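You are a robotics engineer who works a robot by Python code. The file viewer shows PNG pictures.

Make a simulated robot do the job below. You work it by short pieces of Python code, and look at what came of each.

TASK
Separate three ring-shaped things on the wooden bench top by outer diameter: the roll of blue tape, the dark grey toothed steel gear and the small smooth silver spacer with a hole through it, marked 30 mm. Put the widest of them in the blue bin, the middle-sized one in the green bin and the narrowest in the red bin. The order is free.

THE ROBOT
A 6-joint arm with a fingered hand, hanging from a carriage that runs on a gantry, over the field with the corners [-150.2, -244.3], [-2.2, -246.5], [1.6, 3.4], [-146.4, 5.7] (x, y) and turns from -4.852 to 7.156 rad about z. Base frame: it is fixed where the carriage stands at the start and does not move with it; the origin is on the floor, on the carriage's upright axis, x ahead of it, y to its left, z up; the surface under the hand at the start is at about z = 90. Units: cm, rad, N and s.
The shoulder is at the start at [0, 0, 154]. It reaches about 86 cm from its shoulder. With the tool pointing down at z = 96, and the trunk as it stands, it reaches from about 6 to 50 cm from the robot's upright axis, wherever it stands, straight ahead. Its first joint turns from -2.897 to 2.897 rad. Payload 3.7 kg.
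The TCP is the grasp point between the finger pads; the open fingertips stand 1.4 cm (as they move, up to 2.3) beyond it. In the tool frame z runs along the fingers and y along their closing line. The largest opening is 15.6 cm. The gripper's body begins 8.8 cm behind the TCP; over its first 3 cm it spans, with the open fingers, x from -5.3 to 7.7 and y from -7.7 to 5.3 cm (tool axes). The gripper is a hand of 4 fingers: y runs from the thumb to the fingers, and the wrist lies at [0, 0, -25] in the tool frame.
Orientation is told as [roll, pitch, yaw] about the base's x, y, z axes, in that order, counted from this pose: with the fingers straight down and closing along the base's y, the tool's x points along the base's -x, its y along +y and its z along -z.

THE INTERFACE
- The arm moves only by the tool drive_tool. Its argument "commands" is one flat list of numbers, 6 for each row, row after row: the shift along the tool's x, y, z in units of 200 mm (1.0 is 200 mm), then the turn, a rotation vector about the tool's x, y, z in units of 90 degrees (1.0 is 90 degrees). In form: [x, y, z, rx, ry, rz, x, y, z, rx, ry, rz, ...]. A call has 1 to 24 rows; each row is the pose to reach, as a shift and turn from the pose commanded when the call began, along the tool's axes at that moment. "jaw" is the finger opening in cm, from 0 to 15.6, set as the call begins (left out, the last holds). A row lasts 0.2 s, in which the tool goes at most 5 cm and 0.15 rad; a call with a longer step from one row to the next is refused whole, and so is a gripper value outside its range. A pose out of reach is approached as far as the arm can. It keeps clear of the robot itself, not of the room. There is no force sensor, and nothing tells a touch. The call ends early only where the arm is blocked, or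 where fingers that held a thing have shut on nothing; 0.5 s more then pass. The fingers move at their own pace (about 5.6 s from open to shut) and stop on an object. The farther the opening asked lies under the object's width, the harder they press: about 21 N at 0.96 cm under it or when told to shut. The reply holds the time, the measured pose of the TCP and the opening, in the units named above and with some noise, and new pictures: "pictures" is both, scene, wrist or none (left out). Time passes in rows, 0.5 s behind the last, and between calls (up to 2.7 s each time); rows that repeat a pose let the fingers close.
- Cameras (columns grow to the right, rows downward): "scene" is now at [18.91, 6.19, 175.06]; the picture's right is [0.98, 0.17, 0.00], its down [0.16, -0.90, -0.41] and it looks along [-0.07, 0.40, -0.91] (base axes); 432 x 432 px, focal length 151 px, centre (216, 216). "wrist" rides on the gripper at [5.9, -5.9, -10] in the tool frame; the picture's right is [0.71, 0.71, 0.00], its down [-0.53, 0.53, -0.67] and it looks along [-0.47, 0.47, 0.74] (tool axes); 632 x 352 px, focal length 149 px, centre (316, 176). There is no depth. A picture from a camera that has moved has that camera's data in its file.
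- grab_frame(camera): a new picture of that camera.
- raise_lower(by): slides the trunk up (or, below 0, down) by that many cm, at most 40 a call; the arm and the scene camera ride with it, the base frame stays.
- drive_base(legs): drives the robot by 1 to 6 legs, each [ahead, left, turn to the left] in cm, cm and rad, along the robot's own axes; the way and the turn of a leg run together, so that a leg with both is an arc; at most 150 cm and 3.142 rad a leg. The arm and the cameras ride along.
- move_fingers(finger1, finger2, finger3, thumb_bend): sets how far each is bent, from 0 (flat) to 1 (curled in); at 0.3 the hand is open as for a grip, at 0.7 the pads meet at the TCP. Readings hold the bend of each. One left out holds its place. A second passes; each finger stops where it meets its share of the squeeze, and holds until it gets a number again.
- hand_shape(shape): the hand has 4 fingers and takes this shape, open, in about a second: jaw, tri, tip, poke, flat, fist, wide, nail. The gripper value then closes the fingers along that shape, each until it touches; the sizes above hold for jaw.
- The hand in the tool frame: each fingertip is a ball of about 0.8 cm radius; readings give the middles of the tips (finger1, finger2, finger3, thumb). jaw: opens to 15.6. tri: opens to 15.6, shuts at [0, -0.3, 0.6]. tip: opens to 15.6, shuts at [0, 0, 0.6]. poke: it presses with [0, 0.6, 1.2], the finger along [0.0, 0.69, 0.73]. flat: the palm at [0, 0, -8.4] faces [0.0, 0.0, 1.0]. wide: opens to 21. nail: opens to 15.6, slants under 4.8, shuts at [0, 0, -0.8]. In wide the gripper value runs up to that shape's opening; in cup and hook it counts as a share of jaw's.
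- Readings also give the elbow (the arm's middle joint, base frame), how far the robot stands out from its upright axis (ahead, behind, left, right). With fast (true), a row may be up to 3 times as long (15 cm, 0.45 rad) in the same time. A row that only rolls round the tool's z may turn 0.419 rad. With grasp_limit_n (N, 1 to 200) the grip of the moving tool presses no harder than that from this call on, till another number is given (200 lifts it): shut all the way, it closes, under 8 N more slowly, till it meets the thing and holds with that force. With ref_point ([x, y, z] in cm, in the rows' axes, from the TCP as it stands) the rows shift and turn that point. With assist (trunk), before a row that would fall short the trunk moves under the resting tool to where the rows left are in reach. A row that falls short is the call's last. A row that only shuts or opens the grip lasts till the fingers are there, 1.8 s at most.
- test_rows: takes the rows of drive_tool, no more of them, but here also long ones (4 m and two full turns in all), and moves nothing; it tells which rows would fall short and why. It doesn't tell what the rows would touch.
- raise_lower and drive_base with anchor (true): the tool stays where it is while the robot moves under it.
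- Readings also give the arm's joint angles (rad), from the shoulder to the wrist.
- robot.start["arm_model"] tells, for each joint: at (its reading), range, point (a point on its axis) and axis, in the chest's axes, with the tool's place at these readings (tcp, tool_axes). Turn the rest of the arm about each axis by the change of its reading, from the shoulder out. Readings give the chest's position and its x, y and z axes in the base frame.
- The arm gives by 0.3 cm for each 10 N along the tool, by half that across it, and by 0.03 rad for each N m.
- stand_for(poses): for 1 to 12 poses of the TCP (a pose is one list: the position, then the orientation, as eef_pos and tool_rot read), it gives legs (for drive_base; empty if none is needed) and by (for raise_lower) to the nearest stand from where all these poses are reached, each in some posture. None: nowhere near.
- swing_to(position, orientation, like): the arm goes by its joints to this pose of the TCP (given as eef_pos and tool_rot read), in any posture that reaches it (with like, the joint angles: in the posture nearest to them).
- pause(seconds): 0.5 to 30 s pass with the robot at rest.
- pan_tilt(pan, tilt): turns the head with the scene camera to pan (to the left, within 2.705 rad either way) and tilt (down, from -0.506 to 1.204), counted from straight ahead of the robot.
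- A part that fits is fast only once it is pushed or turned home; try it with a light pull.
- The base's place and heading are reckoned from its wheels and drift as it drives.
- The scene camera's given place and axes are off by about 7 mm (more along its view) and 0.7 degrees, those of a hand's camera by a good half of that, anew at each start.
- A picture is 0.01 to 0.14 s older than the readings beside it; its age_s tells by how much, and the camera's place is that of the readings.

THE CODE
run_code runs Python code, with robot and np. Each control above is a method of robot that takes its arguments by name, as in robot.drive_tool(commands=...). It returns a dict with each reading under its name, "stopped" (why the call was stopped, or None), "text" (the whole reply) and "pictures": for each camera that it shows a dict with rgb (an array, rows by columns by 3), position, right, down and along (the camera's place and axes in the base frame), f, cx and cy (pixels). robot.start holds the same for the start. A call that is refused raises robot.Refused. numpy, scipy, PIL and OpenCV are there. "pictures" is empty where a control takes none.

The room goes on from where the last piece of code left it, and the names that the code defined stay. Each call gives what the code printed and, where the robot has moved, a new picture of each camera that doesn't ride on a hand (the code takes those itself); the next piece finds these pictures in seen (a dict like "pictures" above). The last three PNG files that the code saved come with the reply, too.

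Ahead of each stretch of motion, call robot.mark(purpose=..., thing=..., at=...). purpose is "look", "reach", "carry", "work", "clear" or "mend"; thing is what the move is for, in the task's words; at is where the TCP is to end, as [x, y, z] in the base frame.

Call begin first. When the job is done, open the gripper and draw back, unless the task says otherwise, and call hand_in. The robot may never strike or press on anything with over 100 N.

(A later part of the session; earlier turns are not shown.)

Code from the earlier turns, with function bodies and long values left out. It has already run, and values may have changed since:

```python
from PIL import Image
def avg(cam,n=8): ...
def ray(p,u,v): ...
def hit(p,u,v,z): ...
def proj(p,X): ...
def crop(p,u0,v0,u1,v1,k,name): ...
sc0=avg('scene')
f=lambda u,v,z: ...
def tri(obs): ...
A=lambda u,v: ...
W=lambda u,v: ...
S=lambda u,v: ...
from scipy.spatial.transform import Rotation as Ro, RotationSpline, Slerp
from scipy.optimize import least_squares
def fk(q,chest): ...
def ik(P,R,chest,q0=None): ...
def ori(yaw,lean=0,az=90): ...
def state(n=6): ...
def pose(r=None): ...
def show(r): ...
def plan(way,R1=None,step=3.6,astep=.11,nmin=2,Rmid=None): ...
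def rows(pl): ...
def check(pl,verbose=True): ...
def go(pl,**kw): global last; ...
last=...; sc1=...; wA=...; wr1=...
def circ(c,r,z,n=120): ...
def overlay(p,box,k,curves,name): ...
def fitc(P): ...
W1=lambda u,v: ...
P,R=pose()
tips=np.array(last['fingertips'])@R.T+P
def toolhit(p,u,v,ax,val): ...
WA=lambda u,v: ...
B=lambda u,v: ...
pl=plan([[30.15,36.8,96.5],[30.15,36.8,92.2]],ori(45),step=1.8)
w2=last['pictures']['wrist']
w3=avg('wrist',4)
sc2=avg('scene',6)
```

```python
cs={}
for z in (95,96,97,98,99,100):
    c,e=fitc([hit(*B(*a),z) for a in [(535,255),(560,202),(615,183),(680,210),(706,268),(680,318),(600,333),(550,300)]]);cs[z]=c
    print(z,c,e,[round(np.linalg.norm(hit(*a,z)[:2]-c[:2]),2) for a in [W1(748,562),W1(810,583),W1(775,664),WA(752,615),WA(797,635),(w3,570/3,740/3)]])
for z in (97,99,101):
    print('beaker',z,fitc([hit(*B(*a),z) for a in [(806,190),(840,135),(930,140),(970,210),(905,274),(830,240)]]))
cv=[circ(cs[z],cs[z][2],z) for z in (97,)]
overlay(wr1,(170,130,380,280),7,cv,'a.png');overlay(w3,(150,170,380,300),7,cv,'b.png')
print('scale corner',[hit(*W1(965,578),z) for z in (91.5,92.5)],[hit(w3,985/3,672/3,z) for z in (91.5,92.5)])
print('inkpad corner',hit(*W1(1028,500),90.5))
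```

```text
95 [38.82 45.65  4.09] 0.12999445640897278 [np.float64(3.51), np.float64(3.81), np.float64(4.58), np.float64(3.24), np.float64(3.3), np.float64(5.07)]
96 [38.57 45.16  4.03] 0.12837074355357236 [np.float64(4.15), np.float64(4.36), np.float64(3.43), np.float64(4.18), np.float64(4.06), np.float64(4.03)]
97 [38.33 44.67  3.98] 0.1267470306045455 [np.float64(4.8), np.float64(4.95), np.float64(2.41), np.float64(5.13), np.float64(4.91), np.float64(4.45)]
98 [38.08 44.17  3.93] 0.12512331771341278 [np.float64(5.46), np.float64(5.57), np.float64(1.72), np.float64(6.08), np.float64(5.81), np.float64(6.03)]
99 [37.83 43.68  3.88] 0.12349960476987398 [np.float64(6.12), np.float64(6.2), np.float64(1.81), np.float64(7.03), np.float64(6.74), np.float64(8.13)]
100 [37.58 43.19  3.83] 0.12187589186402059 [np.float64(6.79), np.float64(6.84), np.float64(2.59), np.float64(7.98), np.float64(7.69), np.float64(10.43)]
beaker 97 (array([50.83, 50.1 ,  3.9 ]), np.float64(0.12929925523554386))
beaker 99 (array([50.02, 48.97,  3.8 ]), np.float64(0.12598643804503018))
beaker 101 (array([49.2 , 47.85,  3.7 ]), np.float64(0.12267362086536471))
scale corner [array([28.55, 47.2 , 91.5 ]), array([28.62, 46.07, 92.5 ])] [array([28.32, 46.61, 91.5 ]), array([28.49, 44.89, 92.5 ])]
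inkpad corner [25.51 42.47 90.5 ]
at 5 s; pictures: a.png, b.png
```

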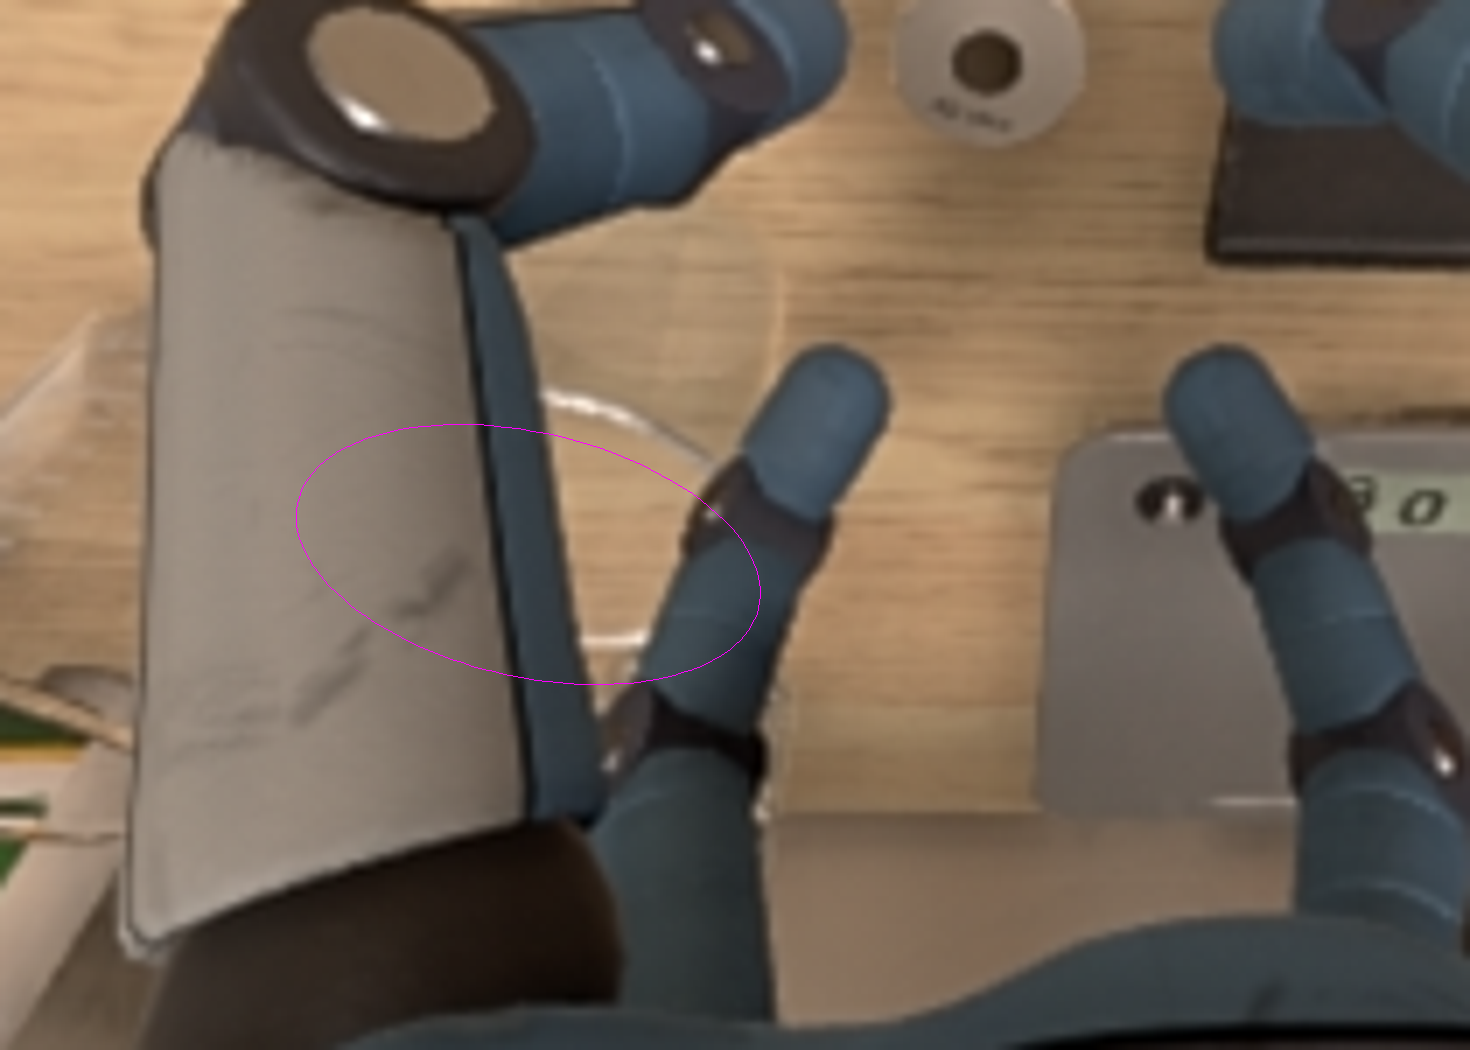

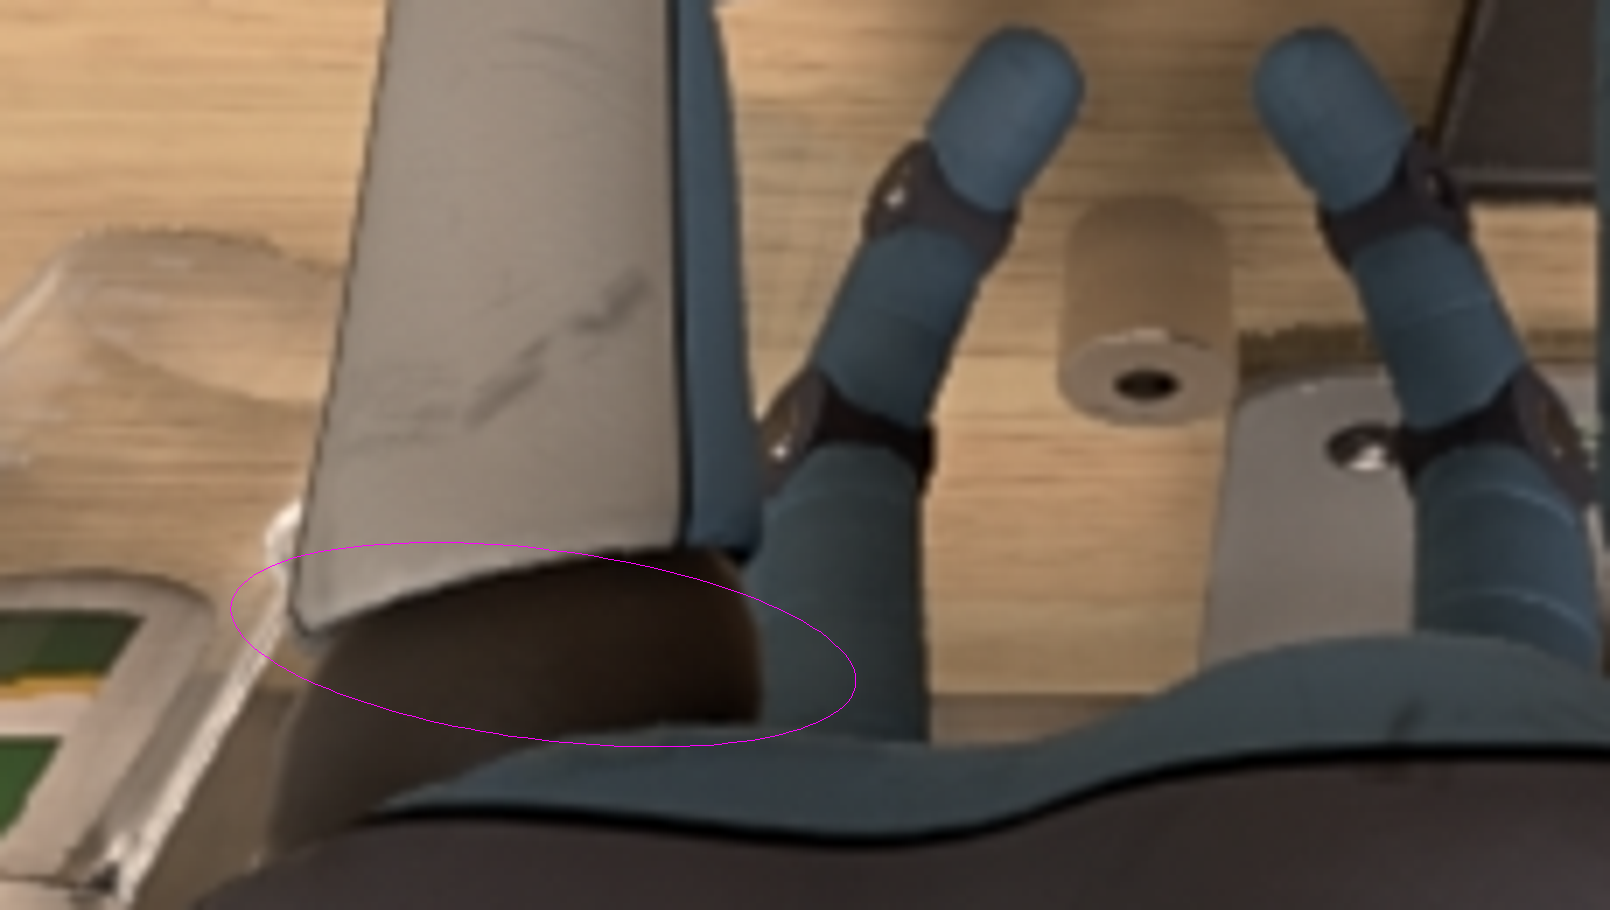

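```python
import cv2
W3=lambda u,v:(w3,u/3,v/3)
print('knot',hit(*W1(698,327),90),hit(*W3(637,398),90),tri([W1(698,327),W3(637,398)]))
print('pen tip',tri([W1(502,84),W3(308,76)]),tri([W1(502,84),W3(308,76),WA(527,220)]))
print('ink corner',tri([W1(1479,132),W3(1783,147)]),tri([W1(1479,132),W3(1783,147),WA(1365,256)]))
print('blue pad corner',tri([W1(1108,143),W3(1220,160)]),tri([W1(1326,363),W3(1472,447)]))
print('cloth corner',tri([W1(243,494),W3(95,582)]))
print('wall line',[hit(*a,90) for a in (W1(900,739),W3(900,807),WA(900,750))])
def ortho(p,z,x0=15,x1=50,y0=24,y1=50,k=30):
    X,Y=np.meshgrid(np.arange(x0,x1,1/k),np.arange(y1,y0,-1/k));uv=proj(p,np.stack([X,Y,np.full_like(X,z)],-1))-.5
    return cv2.remap(p['rgb'],uv[...,0].astype('f4'),uv[...,1].astype('f4'),cv2.INTER_CUBIC)
Image.fromarray(np.vstack([np.hstack([ortho(wr1,90,k=24),ortho(w3,90,k=24)]),np.hstack([ortho(wA,90,k=24),ortho(sc0,90,k=24)])])).save('a.png')
```

```text
knot [39.21 34.38 90.  ] [38.93 34.3  90.  ] (array([39.71, 34.74, 88.99]), [array([0.45, 0.37]), array([-0.63, -0.43])])
pen tip (array([42.83, 27.73, 89.32]), [array([0.29, 0.63]), array([-0.64, -0.95])]) (array([42.73, 27.75, 89.45]), [array([0.52, 0.8 ]), array([-0.92, -0.75]), array([-0.04, -0.23])])
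ink corner (array([14.58, 28.68, 91.24]), [array([-0.52,  0.82]), array([ 1.23, -1.23])]) (array([14.36, 28.66, 91.05]), [array([0.26, 0.45]), array([ 0.84, -1.85]), array([-0.38,  0.58])])
blue pad corner (array([25.12, 28.91, 91.63]), [array([-0.06,  0.24]), array([ 0.16, -0.36])]) (array([14.87, 35.34, 90.92]), [array([ 0.03, -0.02]), array([-0.05,  0.02])])
cloth corner (array([66.96, 43.26, 89.1 ]), [array([0.11, 0.05]), array([-0.19, -0.03])])
wall line [array([33.94, 71.72, 90.  ]), array([33.87, 70.23, 90.  ]), array([32.98, 70.99, 90.  ])]
at 5 s; pictures: a.png
```

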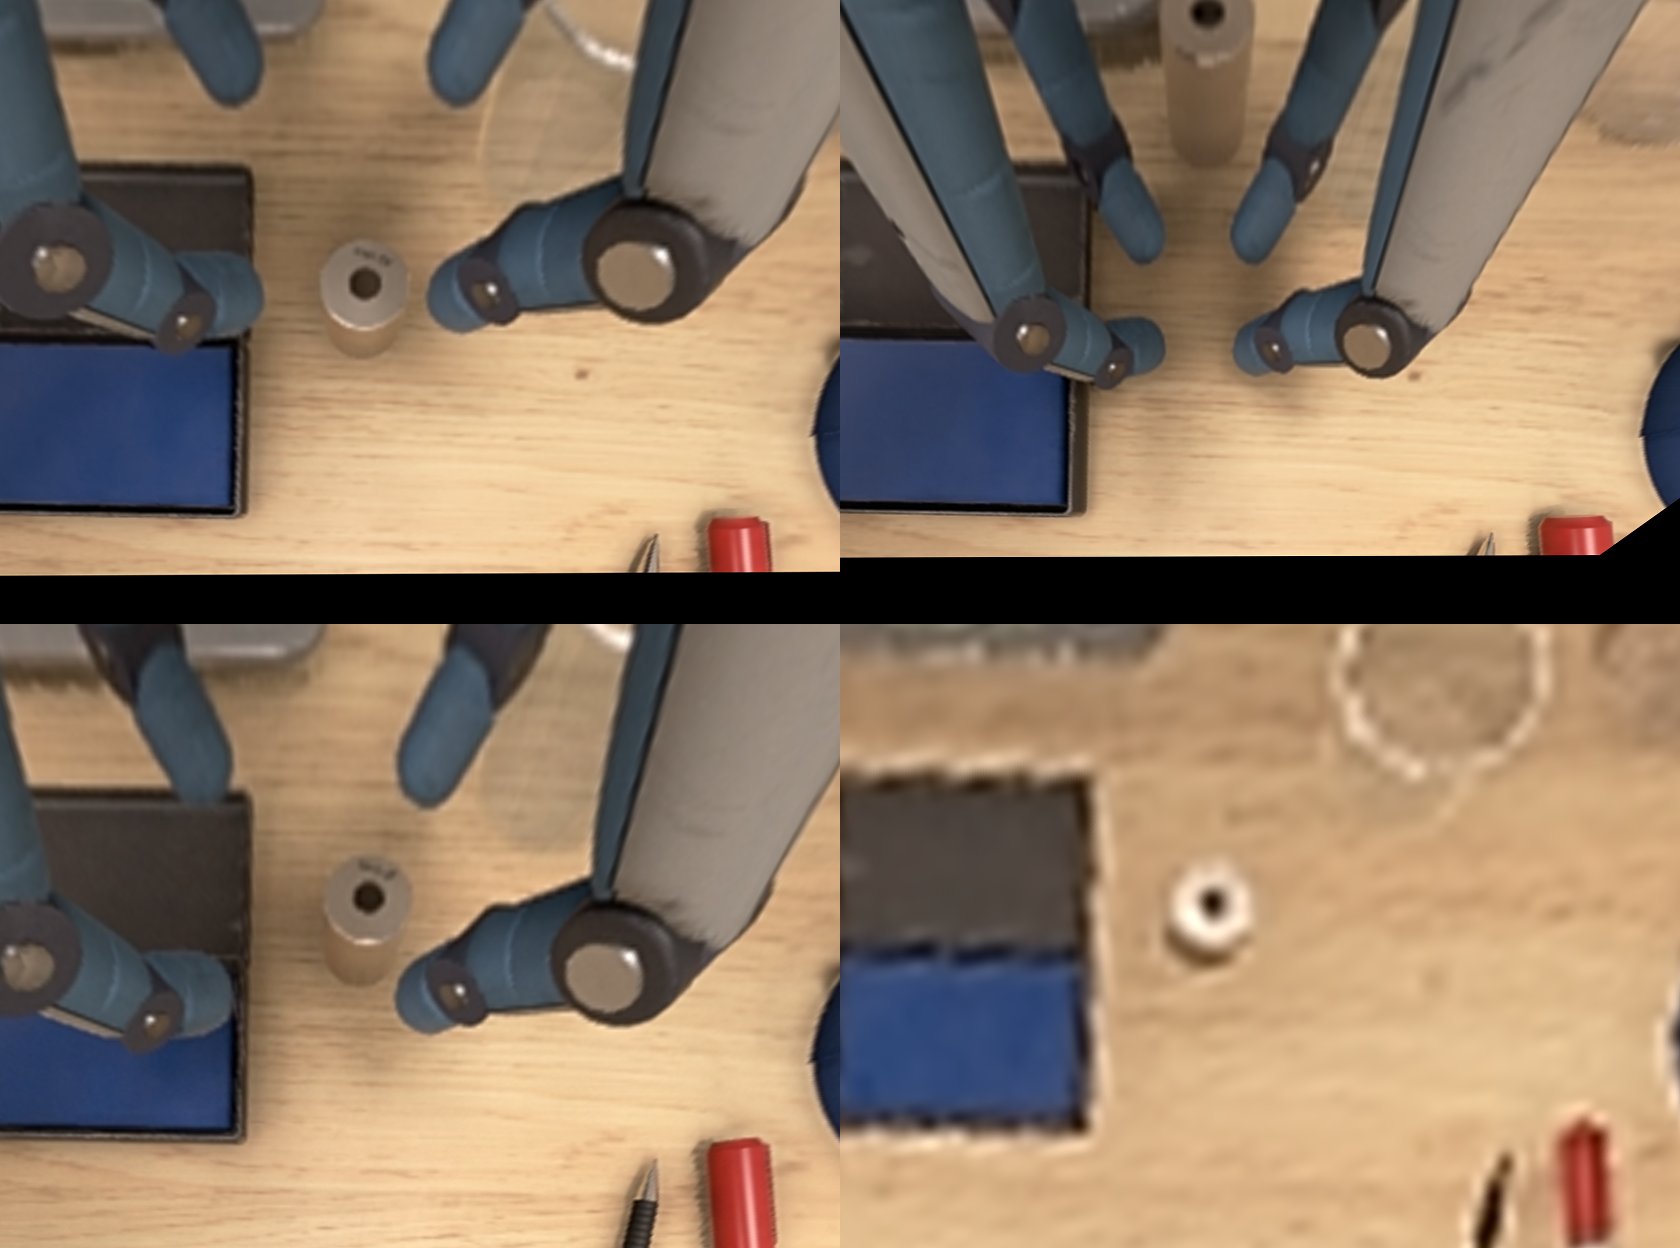

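```python
C9=lambda u,v:(sc1,100+u/9,145+v/9)
feats=[ # (observations, height above bench or None)
([W1(698,327),W3(637,398),B(600,495)],0),
([W1(502,84),W3(308,76),WA(527,220)],None),
([W1(1479,132),W3(1783,147),WA(1365,256),B(58,533)],None),
([W1(1108,143),W3(1220,160),WA(1048,264)],None),
([W1(1326,363),W3(1472,447)],None),
([W1(243,494),W3(97,583),WA(284,542),B(1155,430)],None),
([(wr1,285+416/16,100+623/16),(wA,265+587/16,115+735/16),B(415,404)],None),
([S(586,668),W(261,164)],0),([S(706,683),W(270,366)],0),([S(714,610),W(427,431)],0),([S(852,722),W(235,478)],0),([S(864,648),W(361,525)],0),([S(1537,922),W(174,660)],0),
([A(818,148),W(1320,692),C9(709,165)],None),
([A(935,195),W(1165,710),W1(1440,893),WA(1392,900),C9(812,208)],None),
([W1(1882,777),WA(1753,802),A(858,520),C9(738,512)],None),
([W1(1368,591),W3(1481,703),W(800,535)],None),
([W1(1635,630),W3(1825,763),WA(1551,661),W(928,497)],None),
([W1(1010,605),W3(1035,702),WA(988,634),B(352,160)],None),
([W1(1570,497),WA(1462,560),W(709,532),A(1062,720)],None),
]
def corr(p,x):
    M=np.stack([p['right'],p['down'],p['along']],1);q=dict(p);M2=M@Ro.from_rotvec(x[:3]).as_matrix()
    q['position']=p['position']+M@x[3:6];q['right'],q['down'],q['along']=M2.T;return q
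tipobs=[(1065,406),(1032,561),(868,561),(840,404)]
def res(x):
    cw,csn,zb=x[:6],x[6:12],x[12];X=x[13:].reshape(-1,3);r=[]
    for (obs,h),Xi in zip(feats,X):
        for p,u,v in obs: r+=list((proj(corr(p,cw if p['cx']>300 else csn),Xi)-[u,v])/(.9 if p['cx']>300 else .5))
        if h is not None: r.append((Xi[2]-zb-h)/.05)
    r+=list(((proj(corr(wr1,cw),tips)-np.array(tipobs)/3)/1.2).ravel())
    r+=list(cw[:3]/.007)+list(cw[3:]/.35)+list(csn[:3]/.012)+list(csn[3:]/.7)+[(zb-90)/.4]
    return np.array(r)
o=least_squares(res,np.r_[np.zeros(12),90,np.concatenate([tri(f[0])[0] for f in feats])],loss='soft_l1')
cw,csn,zb=o.x[:6],o.x[6:12],o.x[12]
print(np.degrees(cw[:3]),cw[3:],np.degrees(csn[:3]),csn[3:],zb,np.sqrt(np.mean(o.fun**2)),np.abs(o.fun).max());print(o.x[13:].reshape(-1,3))
c3=corr(w3,cw);c1=corr(wr1,cw)
print('old bottom near',hit(c1,285+430/16,100+242/16,zb))
print('new bottom near',hit(c3,285+465/16,180+287/16,zb))
for h in (2.5,2.75,3): print(h,hit(c3,285+460/16,180+720/16,zb+h),hit(c3,285+255/16,180+710/16,zb+h),hit(c3,285+670/16,180+710/16,zb+h),hit(c3,285+460/16,180+595/16,zb+h),'old',hit(c1,285+416/16,100+623/16,zb+h))
```

```text
[-0.5   0.38 -0.31] [-0.22  0.07 -0.05] [-0.35  0.27 -0.12] [-0.01  0.12  2.08] 90.02432974131762 0.7880351532214556 4.421193838838191
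[[ 39.28  34.64  90.02]
 [ 42.89  28.03  89.54]
 [ 14.55  28.7   91.15]
 [ 25.02  29.03  91.04]
 [ 15.02  35.34  91.1 ]
 [ 66.22  43.44  89.6 ]
 [ 30.23  37.13  92.42]
 [  8.01  14.28  90.03]
 [ 20.67  15.01  90.03]
 [ 20.16  22.63  90.02]
 [ 35.93  13.66  90.03]
 [ 36.65  21.34  90.03]
 [100.77   7.41  90.02]
 [-13.16  70.94 102.29]
 [ -5.34  68.45 102.46]
 [ -4.3   45.7  102.44]
 [  7.94  46.12  93.43]
 [ -2.5   45.67  95.95]
 [ 25.75  49.7   91.69]
 [  8.05  38.09  96.12]]
old bottom near [30.18 35.28 90.02]
new bottom near [30.31 43.36 90.02]
2.5 [30.33 45.59 92.52] [31.92 45.45 92.52] [28.69 45.44 92.52] [30.33 43.82 92.52] old [30.25 37.07 92.52]
2.75 [30.33 45.15 92.77] [31.88 45.01 92.77] [28.74 45.   92.77] [30.33 43.43 92.77] old [30.24 36.94 92.77]
3 [30.32 44.71 93.02] [31.83 44.57 93.02] [28.78 44.56 93.02] [30.33 43.03 93.02] old [30.24 36.8  93.02]
at 5 s; pictures: none, as the robot has not moved
```

```python
cA=corr(wA,cw);s0=corr(sc0,csn)
for z in (95.5,96,96.5):
    print(z,fitc([hit(s0,*B(*a)[1:],z) for a in [(535,255),(560,202),(615,183),(680,210),(706,268),(680,318),(600,333),(550,300)]]),
      fitc([hit(p,u/3,v/3,z) for p,u,v in [(c1,748,562),(c1,810,583),(c1,775,664),(cA,752,615),(cA,797,635),(c3,568,740)]]))
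robot.mark(purpose='mend',thing='small silver spacer',at=[30.15,44.9,97.2])
pl=plan([[29.5,36.8,97.2],[29.3,41,97.8],[30.15,44.9,97.2]],ori(45),step=2.4)
assert check(pl)<.05
go(pl)
w4=corr(avg('wrist',4),cw)
overlay(w4,(180,60,450,290),5,[circ((30.3,44.92),1.55,92.85),circ((30.3,44.92),1.55,90)],'a.png')
```

```text
95.5 (array([38.53, 44.74,  3.96]), np.float64(0.12935850525681403)) (array([39.35, 45.98,  4.19]), np.float64(0.37047538067279806))
96 (array([38.4 , 44.5 ,  3.93]), np.float64(0.1285251392872433)) (array([38.81, 45.28,  3.97]), np.float64(0.2617593321931482))
96.5 (array([38.27, 44.26,  3.91]), np.float64(0.12769177338543392)) (array([38.33, 44.58,  3.8 ]), np.float64(0.1669533593396424))
[29.92 36.95 93.27] [-0.87  0.48  0.    0.96 -0.01 -1.44 -1.48] 0.0 [ 13.28  17.25 125.36]
[29.73 37.11 95.01] [-0.87  0.46  0.    1.06 -0.02 -1.52 -1.47] 0.0 [ 12.91  16.93 125.05]
[29.49 37.88 96.94] [-0.9   0.46  0.    1.12  0.05 -1.58 -1.51] 0.0 [ 12.63  17.37 125.15]
[29.4  39.94 97.59] [-0.9   0.52  0.    1.04 -0.13 -1.57 -1.33] 0.0 [ 13.65  18.66 126.27]
[29.62 42.04 97.54] [-0.94  0.6   0.    0.91 -0.   -1.5  -1.41] 0.0 [ 14.17  20.81 127.85]
[29.92 43.77 97.36] [-0.96  0.68  0.    0.74 -0.   -1.42 -1.4 ] 0.0 [ 15.07  22.71 129.75]
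[30.15 44.9  97.2 ] [-0.97  0.75  0.    0.59  0.   -1.35 -1.39] 0.0 [ 15.86  24.25 131.59]
every row is in reach
fingertips at the last pose, as now bent (base frame): [[28.2, 42.8, 96.8], [28.2, 46.7, 96.8], [32.1, 46.7, 96.8], [32.3, 42.6, 96.8]]
{'t': 7.2, 'stopped': None, 'eef_pos': [30.17, 44.92, 97.32], 'tool_rot': [0.0, 0.0, 0.787], 'finger_gap': 4.8, 'bend': [0.58, 0.58, 0.58, 0.58], 'fingertips': [[3.18, 0.01, 0.55], [0.02, 3.2, 0.67], [-3.19, 0.01, 0.59], [0.0, -3.27, 0.57]], 'joint angles': [-0.967, 0.747, 0.0, 0.607, 0.002, -1.351, -1.395], 'chest position': [1.19, 3.04, 153.93], 'robot x, y, heading': [1.3, 3.17, 0.005]}
at 7 s; pictures: scene, a.png
```

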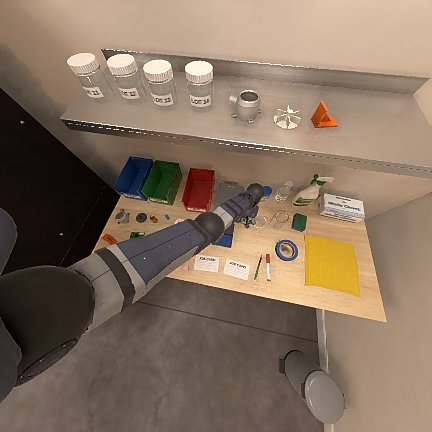

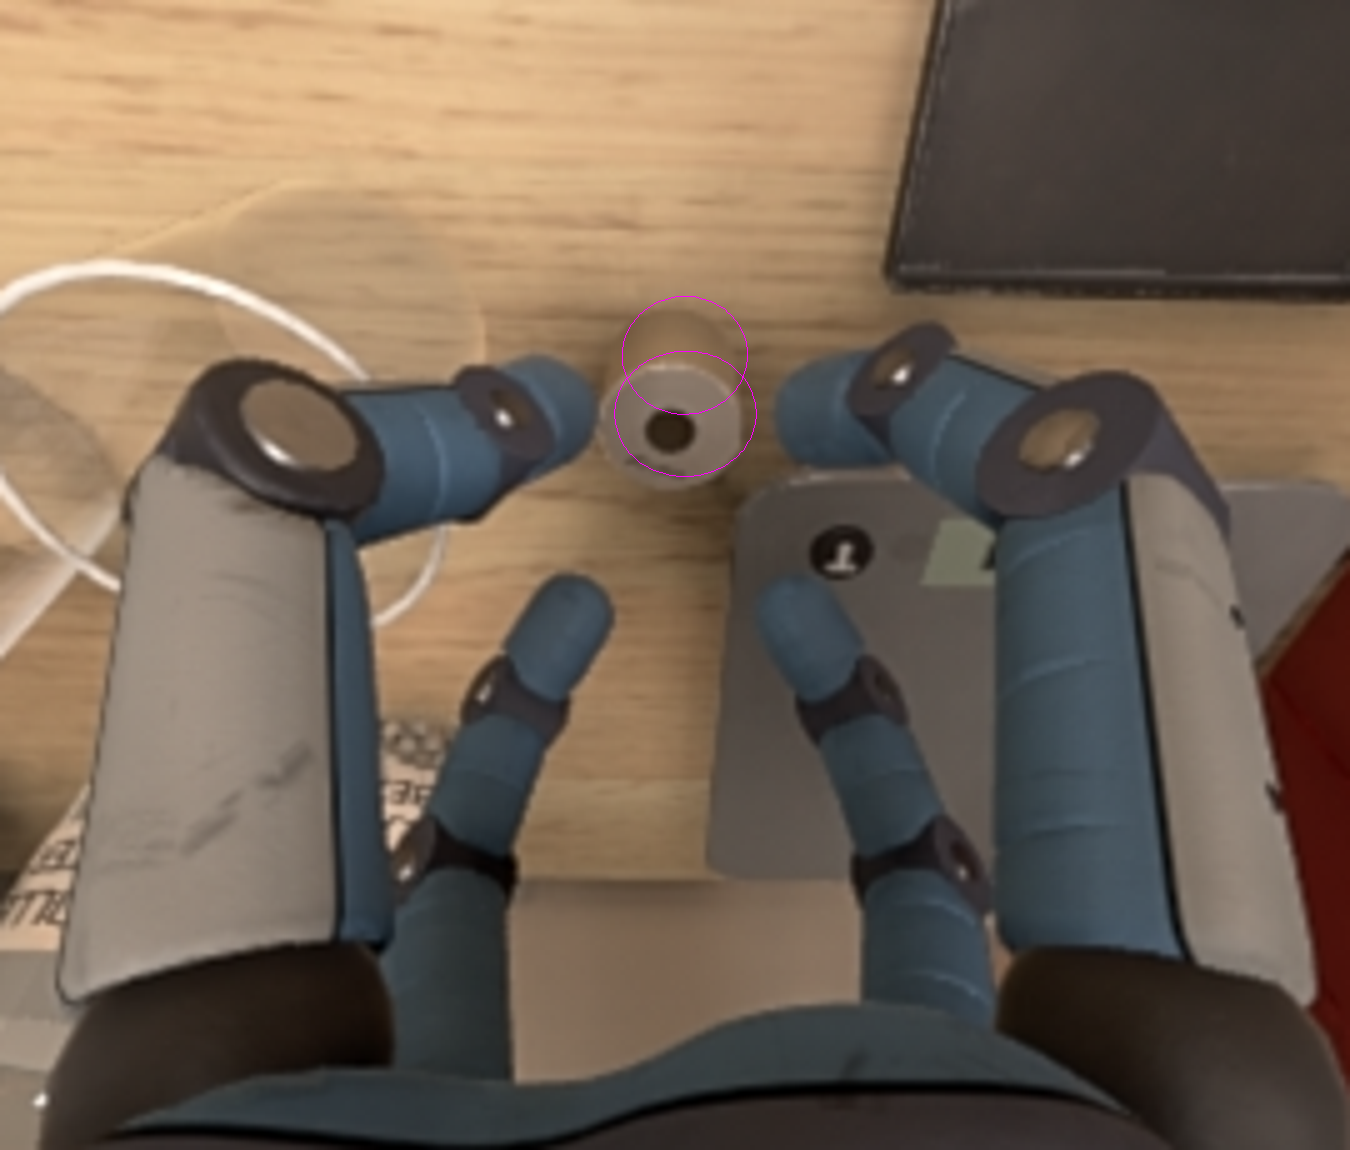

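```python
V=lambda u,v:(w4,180+u/5,60+v/5)
print(w4['position'],w4['along'],w4['right'],c3['position'],c3['along'],c3['right'])
print('hole',[hit(*V(670,430),z) for z in (92.5,92.85)],'bottom',hit(*V(675,308),90))
print(tri([V(670,430),(c3,285+460/16,180+720/16)]))
print('button',tri([V(841,551),(c1,1010/3,605/3),(c3,1035/3,702/3)]))
for z in (96,96.5,97): print(z,fitc([hit(*V(*a),z) for a in [(0,302),(110,266),(250,300),(360,380),(443,535),(420,595),(380,622),(110,586),(0,480)]]))
print('scale',[hit(*V(*a),91.8) for a in [(738,520),(755,492),(800,477),(950,478)]],'ink',hit(*V(886,275),90.5))
for k in range(3):
    p=robot.grab_frame(camera='wrist')['pictures']['wrist'];print(p['position'])
```

```text
[ 30.5   36.53 107.28] [-0.01  0.68 -0.74] [-1.   -0.01 -0.  ] [ 30.28  28.53 102.12] [-0.01  0.67 -0.74] [-1.   -0.01  0.  ]
hole [array([30.64, 45.44, 92.5 ]), array([30.64, 45.23, 92.85])] bottom [30.55 43.65 90.  ]
(array([30.48, 45.33, 92.67]), [array([1.4, 0. ]), array([-1.29,  0.01])])
button (array([25.82, 49.75, 91.66]), [array([0.87, 0.29]), array([ 0.06, -0.41]), array([-0.87,  0.18])])
96 (array([38.94, 44.72,  4.03]), np.float64(0.08958370246347691))
96.5 (array([38.57, 44.36,  3.85]), np.float64(0.08561423365039689))
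97 (array([38.19, 44.  ,  3.67]), np.float64(0.08164476485020167))
scale [array([28.86, 48.55, 91.8 ]), array([28.48, 47.65, 91.8 ]), array([27.39, 47.17, 91.8 ]), array([23.63, 47.16, 91.8 ])] ink [25.86 42.65 90.5 ]
[ 30.28  36.51 107.2 ]
[ 30.28  36.51 107.2 ]
[ 30.28  36.51 107.2 ]
at 7 s; pictures: none, as the robot has not moved
```

```python
P,R=pose()
def pinfit(o1,o2,o3):
    f=lambda x:np.concatenate([proj(w4,P+R@np.array(q))-V(*o)[1:] for q,o in [((x[0],-x[1],x[2]),o1),((x[1],x[0],x[2]),o2),((-x[0],-x[1],x[2]),o3)]])
    o=least_squares(f,[5,.9,-2]);return o.x,np.abs(o.fun).max()
print('PIP',pinfit((1058,440),(958,858),(408,865)));print('DIP',pinfit((895,372),(882,688),(488,690)))
print('thumb',toolhit(*V(300,425),0,1.0),toolhit(*V(505,412),0,.85))
print((proj(w4,np.array(last['fingertips'])@R.T+P)-[180,60])*5)
def fingers(g):
    t=g/2+.8
    J=np.array([[t,.6,.8],[t+1.65,-.95,.9],[6.1+(t-3.2)*.42,-4.1,1.15],[4.3,-8.7,1.15]])
    S_=np.vstack([np.linspace(J[i],J[i+1],7) for i in range(3)])
    return np.vstack([np.c_[S_[:,0]*a,S_[:,0]*b,S_[:,1],S_[:,2]] for a,b in[(1,0),(0,1),(-1,0),(0,-1)]])
def d_cup(X):
    r=np.hypot(X[:,0]-38.6,X[:,1]-44.4);z=X[:,2];a=np.array([2.7,90]);b=np.array([4.05,96.5]);q=np.c_[r,z]
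    t=np.clip((q-a)@(b-a)/((b-a)@(b-a)),0,1);d=np.linalg.norm(q-a-t[:,None]*(b-a),axis=1)
    return np.where((z<96.5)&(r<2.7+(z-90)*1.35/6.5),-d,d)
def d_scale(X):
    h=np.hypot(np.maximum(X[:,0]-26.9,0),np.maximum(49.15-X[:,1],0))-2;v=X[:,2]-91.8
    return np.hypot(np.maximum(h,0),np.maximum(v,0))+np.minimum(np.maximum(h,v),0)
out=[];F=fingers(4.5);sp=np.array([30.6,45.22])
for yaw in range(0,91,5):
  for lean in (0,5,8,11,14,17):
    for az in range(-30,150,15):
      Rr=ori(yaw,lean,az)
      tz=(np.array([[2.35,0,0],[0,2.35,0]])@Rr.T)[:,2];zc=92.4-np.abs(tz).max()
      Pp=np.r_[sp,zc]-.6*Rr[:,2];X=F[:,:3]@Rr.T+Pp
      dc=min((d_cup(X+[0,0,h])-F[:,3]).min() for h in (0,.7,1.4,2.2,3));ds=(d_scale(X)-F[:,3]).min();dt=(X[:,2]-F[:,3]).min()-90
      out.append((min(dc,ds,dt+.1),dc,ds,dt,yaw,lean,az,zc))
out.sort(reverse=True);print(np.array(out[:20]))
print(np.array([o for o in out if o[5]==0 and o[6]==0][:4]))
```

```text
PIP (array([ 5.61,  0.92, -3.95]), np.float64(2.5815155083078025))
DIP (array([ 4.51,  0.83, -0.92]), np.float64(1.7702806812176846))
thumb [ 1.   -6.07 -4.3 ] [ 0.85 -4.33 -1.72]
[[837.4  421.09]
 [803.86 613.84]
 [579.62 615.66]
 [551.87 414.23]]
[[  0.06   0.14   0.06   0.47  45.    14.   105.    91.91]
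 [  0.06   0.24   0.06   0.48  45.    17.    90.    91.91]
 [  0.03   0.11   0.03   0.6   45.    11.   120.    91.97]
 [  0.02   0.38   0.02   0.68  45.    14.    90.    92.  ]
 [  0.02   0.27   0.02   0.71  45.    11.   105.    92.01]
 [  0.     0.02   0.     0.81  40.    11.    90.    92.06]
 [ -0.     0.08  -0.     0.39  50.    17.    90.    91.87]
 [ -0.01   0.4   -0.01   0.87  45.    11.    90.    92.08]
 [ -0.01   0.05  -0.01   0.87  45.     8.   120.    92.08]
 [ -0.01  -0.01  -0.     0.86  40.     8.   120.    92.08]
 [ -0.01   0.07  -0.01   0.92  40.     8.   105.    92.1 ]
 [ -0.02   0.2   -0.02   0.95  45.     8.   105.    92.12]
 [ -0.02   0.02  -0.02   0.6   50.    14.    90.    91.96]
 [ -0.03  -0.03   0.08   0.34  45.    14.   120.    91.85]
 [ -0.03   0.18  -0.03   1.02  40.     8.    90.    92.15]
 [ -0.04   0.3   -0.04   1.07  45.     8.    90.    92.17]
 [ -0.04  -0.04  -0.     0.85  40.     8.   135.    92.07]
 [ -0.04   0.23  -0.04   1.13  40.     5.   135.    92.2 ]
 [ -0.04   0.25  -0.04   1.14  40.     5.   120.    92.2 ]
 [ -0.05  -0.01  -0.05   1.15  45.     5.   120.    92.2 ]]
[[-0.07  0.11 -0.07  1.6  35.    0.    0.   92.4 ]
 [-0.1   0.44 -0.1   1.6  40.    0.    0.   92.4 ]
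 [-0.1  -0.06 -0.1   1.6  45.    0.    0.   92.4 ]
 [-0.39 -0.39 -0.    1.6  30.    0.    0.   92.4 ]]
at 7 s; pictures: none, as the robot has not moved
```

```python
def fingers(g):
    t=g/2+.8;o=[]
    for a,b in[(1,0),(0,1),(-1,0),(0,-1)]:
        J=np.array([[t,.6,.8],[t+1.3,-.92,.85],[5.6+(t-3.2)*.45,-3.95,1.1],[4.3,-8.7,1.15]]) if b>=0 else np.array([[t,.6,.8],[t+1.15,-1.7,.85],[6.07+(t-3.2)*.45,-4.3,1.15],[4.3,-8.7,1.15]])
        S_=np.vstack([np.linspace(J[i],J[i+1],7) for i in range(3)]);o.append(np.c_[S_[:,0]*a,S_[:,0]*b,S_[:,1],S_[:,2]])
    return np.vstack(o)
out=[];F=fingers(4.8)
for yaw in range(25,61,5):
  for lean in (8,11,14):
    for az in range(60,150,15):
      Rr=ori(yaw,lean,az)
      tz=np.abs((np.array([[2.35,0,0],[0,2.35,0]])@Rr.T)[:,2]);zc=min(92.35-tz[0],92.65-tz[1],92.15)
      Pp=np.r_[sp,zc]-.6*Rr[:,2];X=F[:,:3]@Rr.T+Pp
      dc=min((d_cup(X+[0,0,h])-F[:,3]).min() for h in (0,.7,1.4,2.2,3));ds=(d_scale(X)-F[:,3]).min();dt=(X[:,2]-F[:,3]).min()-90
      out.append((min(dc,ds,dt),dc,ds,dt,yaw,lean,az,zc,np.linalg.norm(Pp-25*Rr[:,2]-last['chest position'])))
out.sort(reverse=True);print(np.array(out[:12]))
```

```text
[[  0.18   0.22   0.18   0.6   45.    14.   105.    92.07  60.36]
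 [  0.13   0.13   0.17   0.76  45.    11.   120.    92.15  61.63]
 [  0.09   0.32   0.09   0.8   45.    11.   105.    92.13  60.74]
 [  0.05   0.05   0.29   0.55  45.    14.   120.    92.1   61.48]
 [  0.02   0.03   0.02   0.91  40.     8.   120.    92.15  61.87]
 [  0.01   0.07   0.01   0.92  45.     8.   120.    92.15  61.87]
 [ -0.    -0.     0.03   0.91  40.     8.   135.    92.15  62.61]
 [ -0.01   0.13  -0.01   0.95  40.     8.   105.    92.15  61.22]
 [ -0.03   0.22  -0.03   0.96  45.     8.   105.    92.15  61.22]
 [ -0.03   0.09  -0.03   0.79  40.    11.    90.    92.06  60.05]
 [ -0.05  -0.05   0.14   0.8   40.    11.   105.    92.15  60.73]
 [ -0.05  -0.05   0.3    0.51  45.    14.   135.    92.08  62.77]]
at 7 s; pictures: none, as the robot has not moved
```

```python
Rg=ori(45,14,105);Pg=np.r_[sp,92.1]-.6*Rg[:,2]
robot.mark(purpose='reach',thing='small silver spacer',at=[float(x) for x in Pg])
pl=plan([Pg+[0,0,2.3]],Rg,step=1.5,astep=.08)
assert check(pl)<.05
go(pl)
w5=corr(avg('wrist',4),cw)
overlay(w5,(180,60,450,290),5,[circ(sp,1.55,92.8),circ(sp,1.55,90),circ((38.6,44.4),3.85,96.5)],'a.png')
```

```text
[30.26 44.95 96.86] [-0.92  0.72  0.    0.64 -0.16 -1.33 -1.28] 0.0 [ 16.31  23.   130.75]
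[30.4  45.   96.15] [-0.87  0.69  0.    0.66 -0.34 -1.27 -1.16] 0.0 [ 17.    21.61 130.07]
[30.54 45.05 95.45] [-0.82  0.67  0.    0.65 -0.46 -1.19 -1.1 ] 0.0 [ 17.59  20.49 129.62]
[30.64 45.08 94.98] [-0.79  0.67  0.    0.64 -0.51 -1.13 -1.09] 0.0 [ 17.94  19.85 129.41]
every row is in reach
fingertips at the last pose, as now bent (base frame): [[28.3, 42.8, 94.0], [28.4, 47.2, 95.1], [32.9, 47.2, 94.8], [32.8, 42.9, 93.7]]
{'t': 8.4, 'stopped': None, 'eef_pos': [30.8, 44.9, 94.96], 'tool_rot': [0.212, -0.124, 0.773], 'finger_gap': 4.8, 'bend': [0.58, 0.58, 0.58, 0.57], 'fingertips': [[3.18, 0.01, 0.55], [0.02, 3.2, 0.67], [-3.19, 0.01, 0.59], [0.0, -3.27, 0.57]], 'joint angles': [-0.784, 0.658, 0.0, 0.651, -0.517, -1.133, -1.086], 'chest position': [1.19, 3.04, 153.93], 'robot x, y, heading': [1.3, 3.17, 0.005]}
at 8 s; pictures: scene, a.png
```

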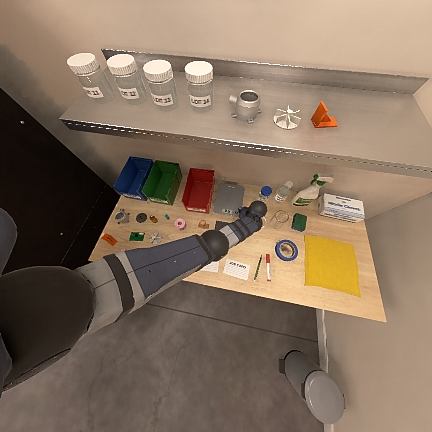

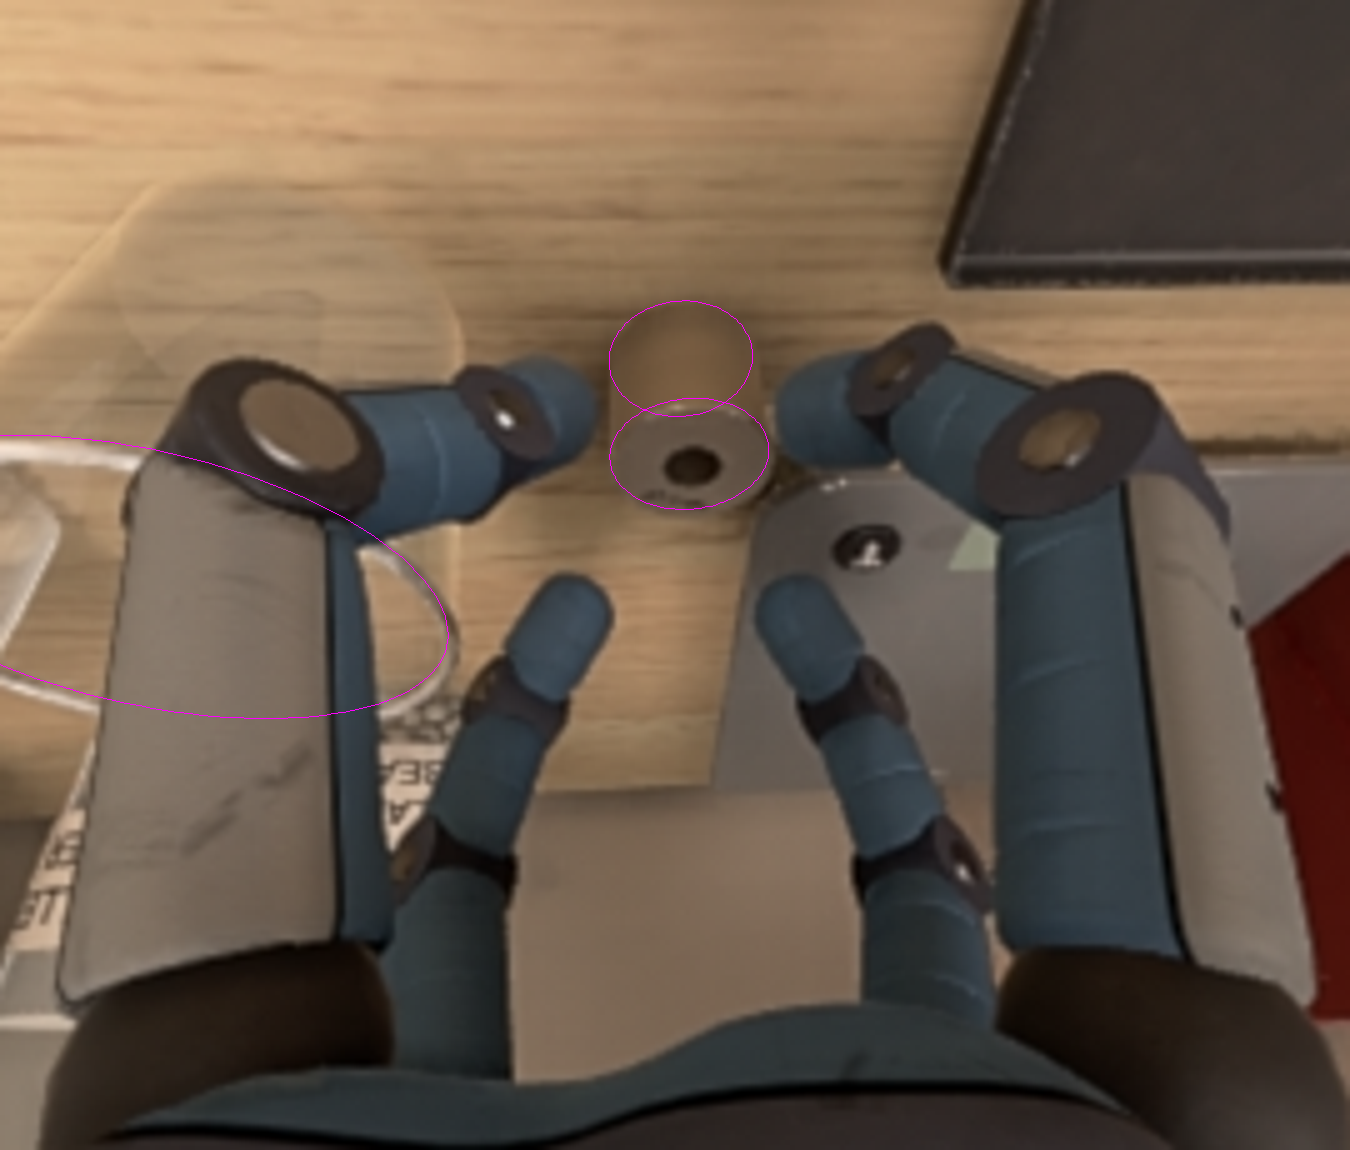

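```python
pl=plan([Pg+[0,-.05,0]],Rg,step=1.2)
assert check(pl,False)<.05
go(pl)
last=robot.drive_tool(commands=[0]*6,jaw=0,grasp_limit_n=14);show(last)
w6=corr(avg('wrist',4),cw)
overlay(w6,(180,60,450,290),5,[circ(sp,1.55,92.95),circ(sp,1.55,90),circ((38.6,44.4),3.85,96.5)],'a.png')
```

```text
{'t': 9.1, 'stopped': None, 'eef_pos': [30.47, 44.93, 92.7], 'tool_rot': [0.214, -0.123, 0.775], 'finger_gap': 4.8, 'bend': [0.58, 0.58, 0.58, 0.57], 'fingertips': [[3.18, 0.01, 0.55], [0.02, 3.2, 0.67], [-3.19, 0.01, 0.59], [0.0, -3.27, 0.57]], 'joint angles': [-0.805, 0.724, 0.0, 0.421, -0.384, -0.981, -1.215], 'chest position': [1.18, 3.04, 153.93], 'robot x, y, heading': [1.3, 3.17, 0.005]}
{'t': 10.7, 'stopped': None, 'eef_pos': [30.47, 44.93, 92.7], 'tool_rot': [0.213, -0.123, 0.774], 'finger_gap': 2.83, 'bend': [0.63, 0.64, 0.64, 0.62], 'fingertips': [[2.19, 0.04, 0.59], [-0.05, 2.13, 0.66], [-2.11, -0.04, 0.55], [0.05, -2.24, 0.57]], 'joint angles': [-0.806, 0.723, 0.0, 0.426, -0.382, -0.984, -1.215], 'chest position': [1.19, 3.04, 153.93], 'robot x, y, heading': [1.3, 3.17, 0.005]}
at 11 s; pictures: scene, a.png
```

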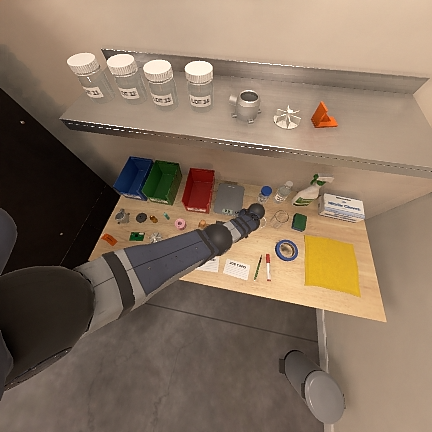

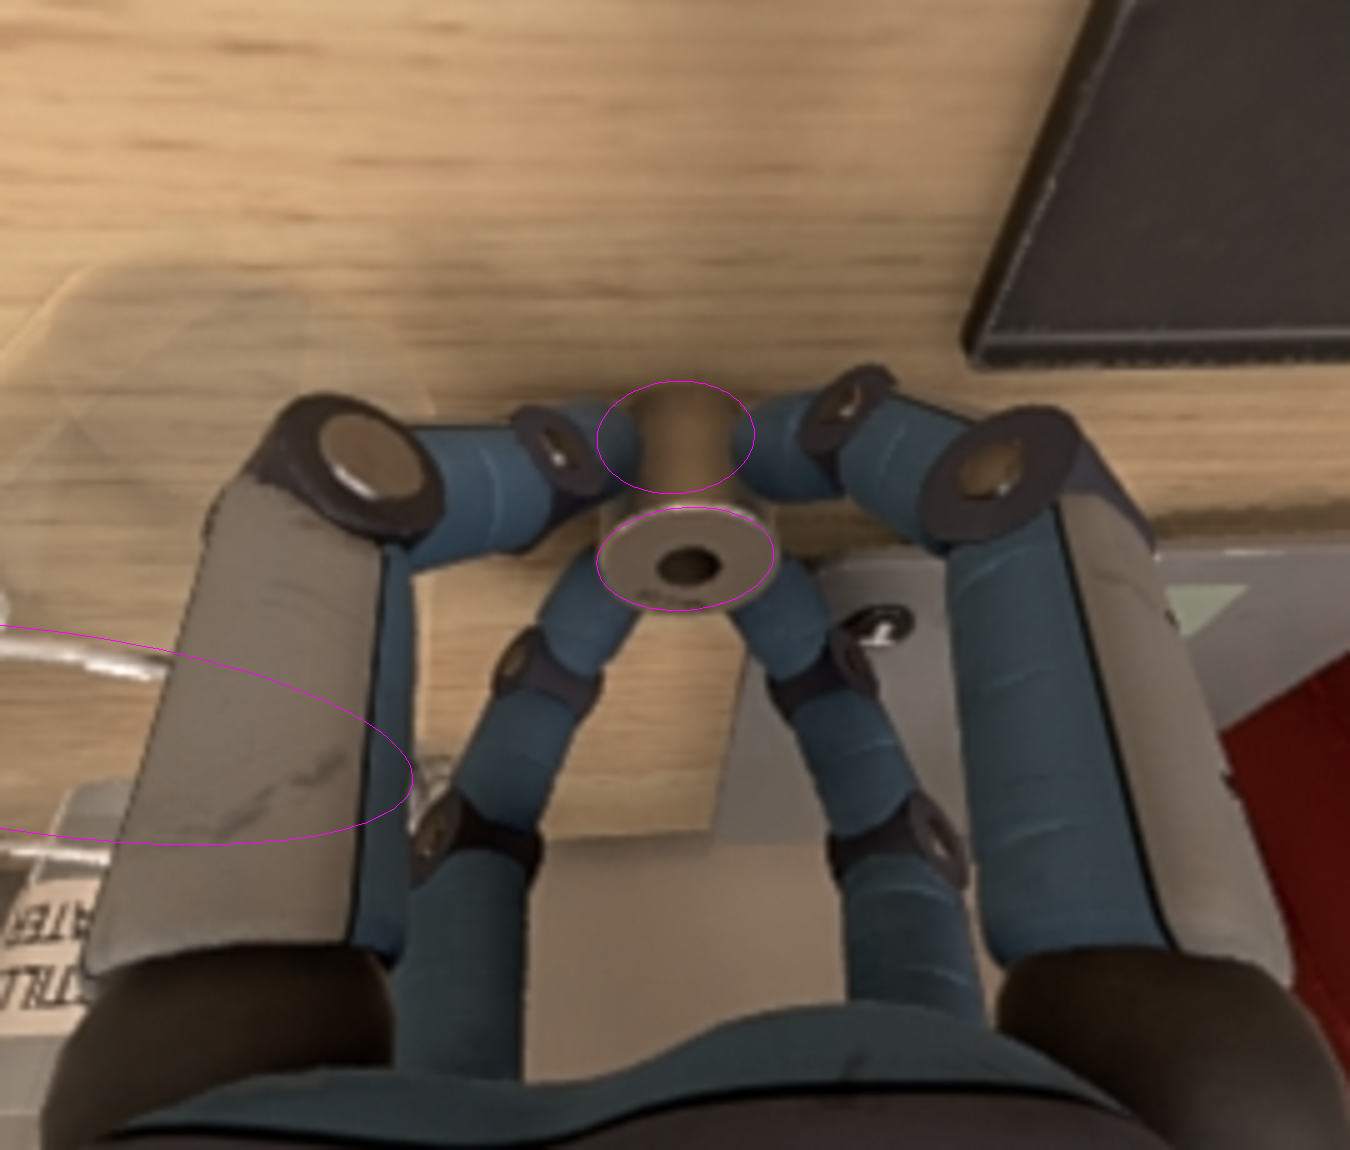

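```python
robot.mark(purpose='carry',thing='small silver spacer',at=[1.8,56.5,93])
P,R=pose()
pl=plan([[P[0]-.2,P[1],100],[27,46,107.5],[10,55,107],[1.8,56.5,106]],Rg,step=3.8)
assert check(pl)<.05
go(pl)
w7=corr(avg('wrist',4),cw);crop(w7,0,0,632,352,3,'a.png')
```

```text
[30.4  44.94 94.37] [-0.79  0.66  0.    0.63 -0.49 -1.11 -1.11] 0.0 [ 17.76  19.8  129.26]
[30.23 44.97 96.63] [-0.77  0.63  0.    0.76 -0.64 -1.21 -0.96] 0.0 [ 17.58  19.09 128.67]
[29.87 45.08 99.38] [-0.76  0.64  0.    0.86 -0.86 -1.29 -0.75] 0.0 [ 17.99  18.89 128.81]
[ 29.12  45.31 102.45] [-0.75  0.68  0.    0.91 -1.16 -1.33 -0.45] 0.0 [ 18.89  19.41 129.78]
[ 27.43  45.96 105.34] [-0.77  0.74  0.    0.93 -1.46 -1.36 -0.12] 0.0 [ 19.45  20.73 131.17]
[ 24.42  47.43 106.76] [-0.85  0.76  0.    0.92 -1.47 -1.37 -0.04] 1.04 [ 18.39  22.43 131.73]
[ 21.09  49.14 107.22] [-0.93  0.76  0.    0.94 -1.47 -1.38  0.05] 1.29 [ 16.72  23.76 131.71]
[ 17.76  50.89 107.23] [-1.01  0.75  0.    0.97 -1.47 -1.39  0.13] 0.98 [ 14.87  24.79 131.48]
[ 14.45  52.48 107.09] [-1.09  0.74  0.    0.99 -1.47 -1.41  0.21] 0.47 [ 13.06  25.65 131.29]
[ 11.25  53.81 106.9 ] [-1.16  0.74  0.    1.01 -1.45 -1.42  0.27] 0.0 [ 11.32  26.33 131.14]
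[  8.27  54.86 106.67] [-1.23  0.72  0.    1.02 -1.36 -1.43  0.24] 0.0 [  9.54  26.73 130.83]
[  5.62  55.64 106.42] [-1.3   0.71  0.    1.03 -1.26 -1.44  0.21] 0.0 [  7.94  26.93 130.52]
[  3.43  56.17 106.19] [-1.35  0.7   0.    1.04 -1.16 -1.45  0.17] 0.0 [  6.6   26.98 130.22]
[  1.8  56.5 106. ] [-1.39  0.69  0.    1.05 -1.09 -1.45  0.13] 0.0 [  5.59  26.95 129.99]
would fall short: row 6, 7, 8, 9 (row 6: joint 4 at its end (1 is at the shoulder); short by 3.1 cm and 0.0 rad; another posture of the arm reaches the last pose; with assist the robot looks for a place from which the rows are in reach)
fingertips at the last pose, as now bent (base frame): [[0.2, 55.3, 105.2], [0.3, 58.3, 105.9], [3.3, 58.3, 105.7], [3.3, 55.3, 105.0]]
Traceback (most recent call last):
  File "code19", line 5, in <module>
    assert check(pl)<.05
           ^^^^^^^^^^^^^
AssertionError
at 11 s; pictures: scene
```

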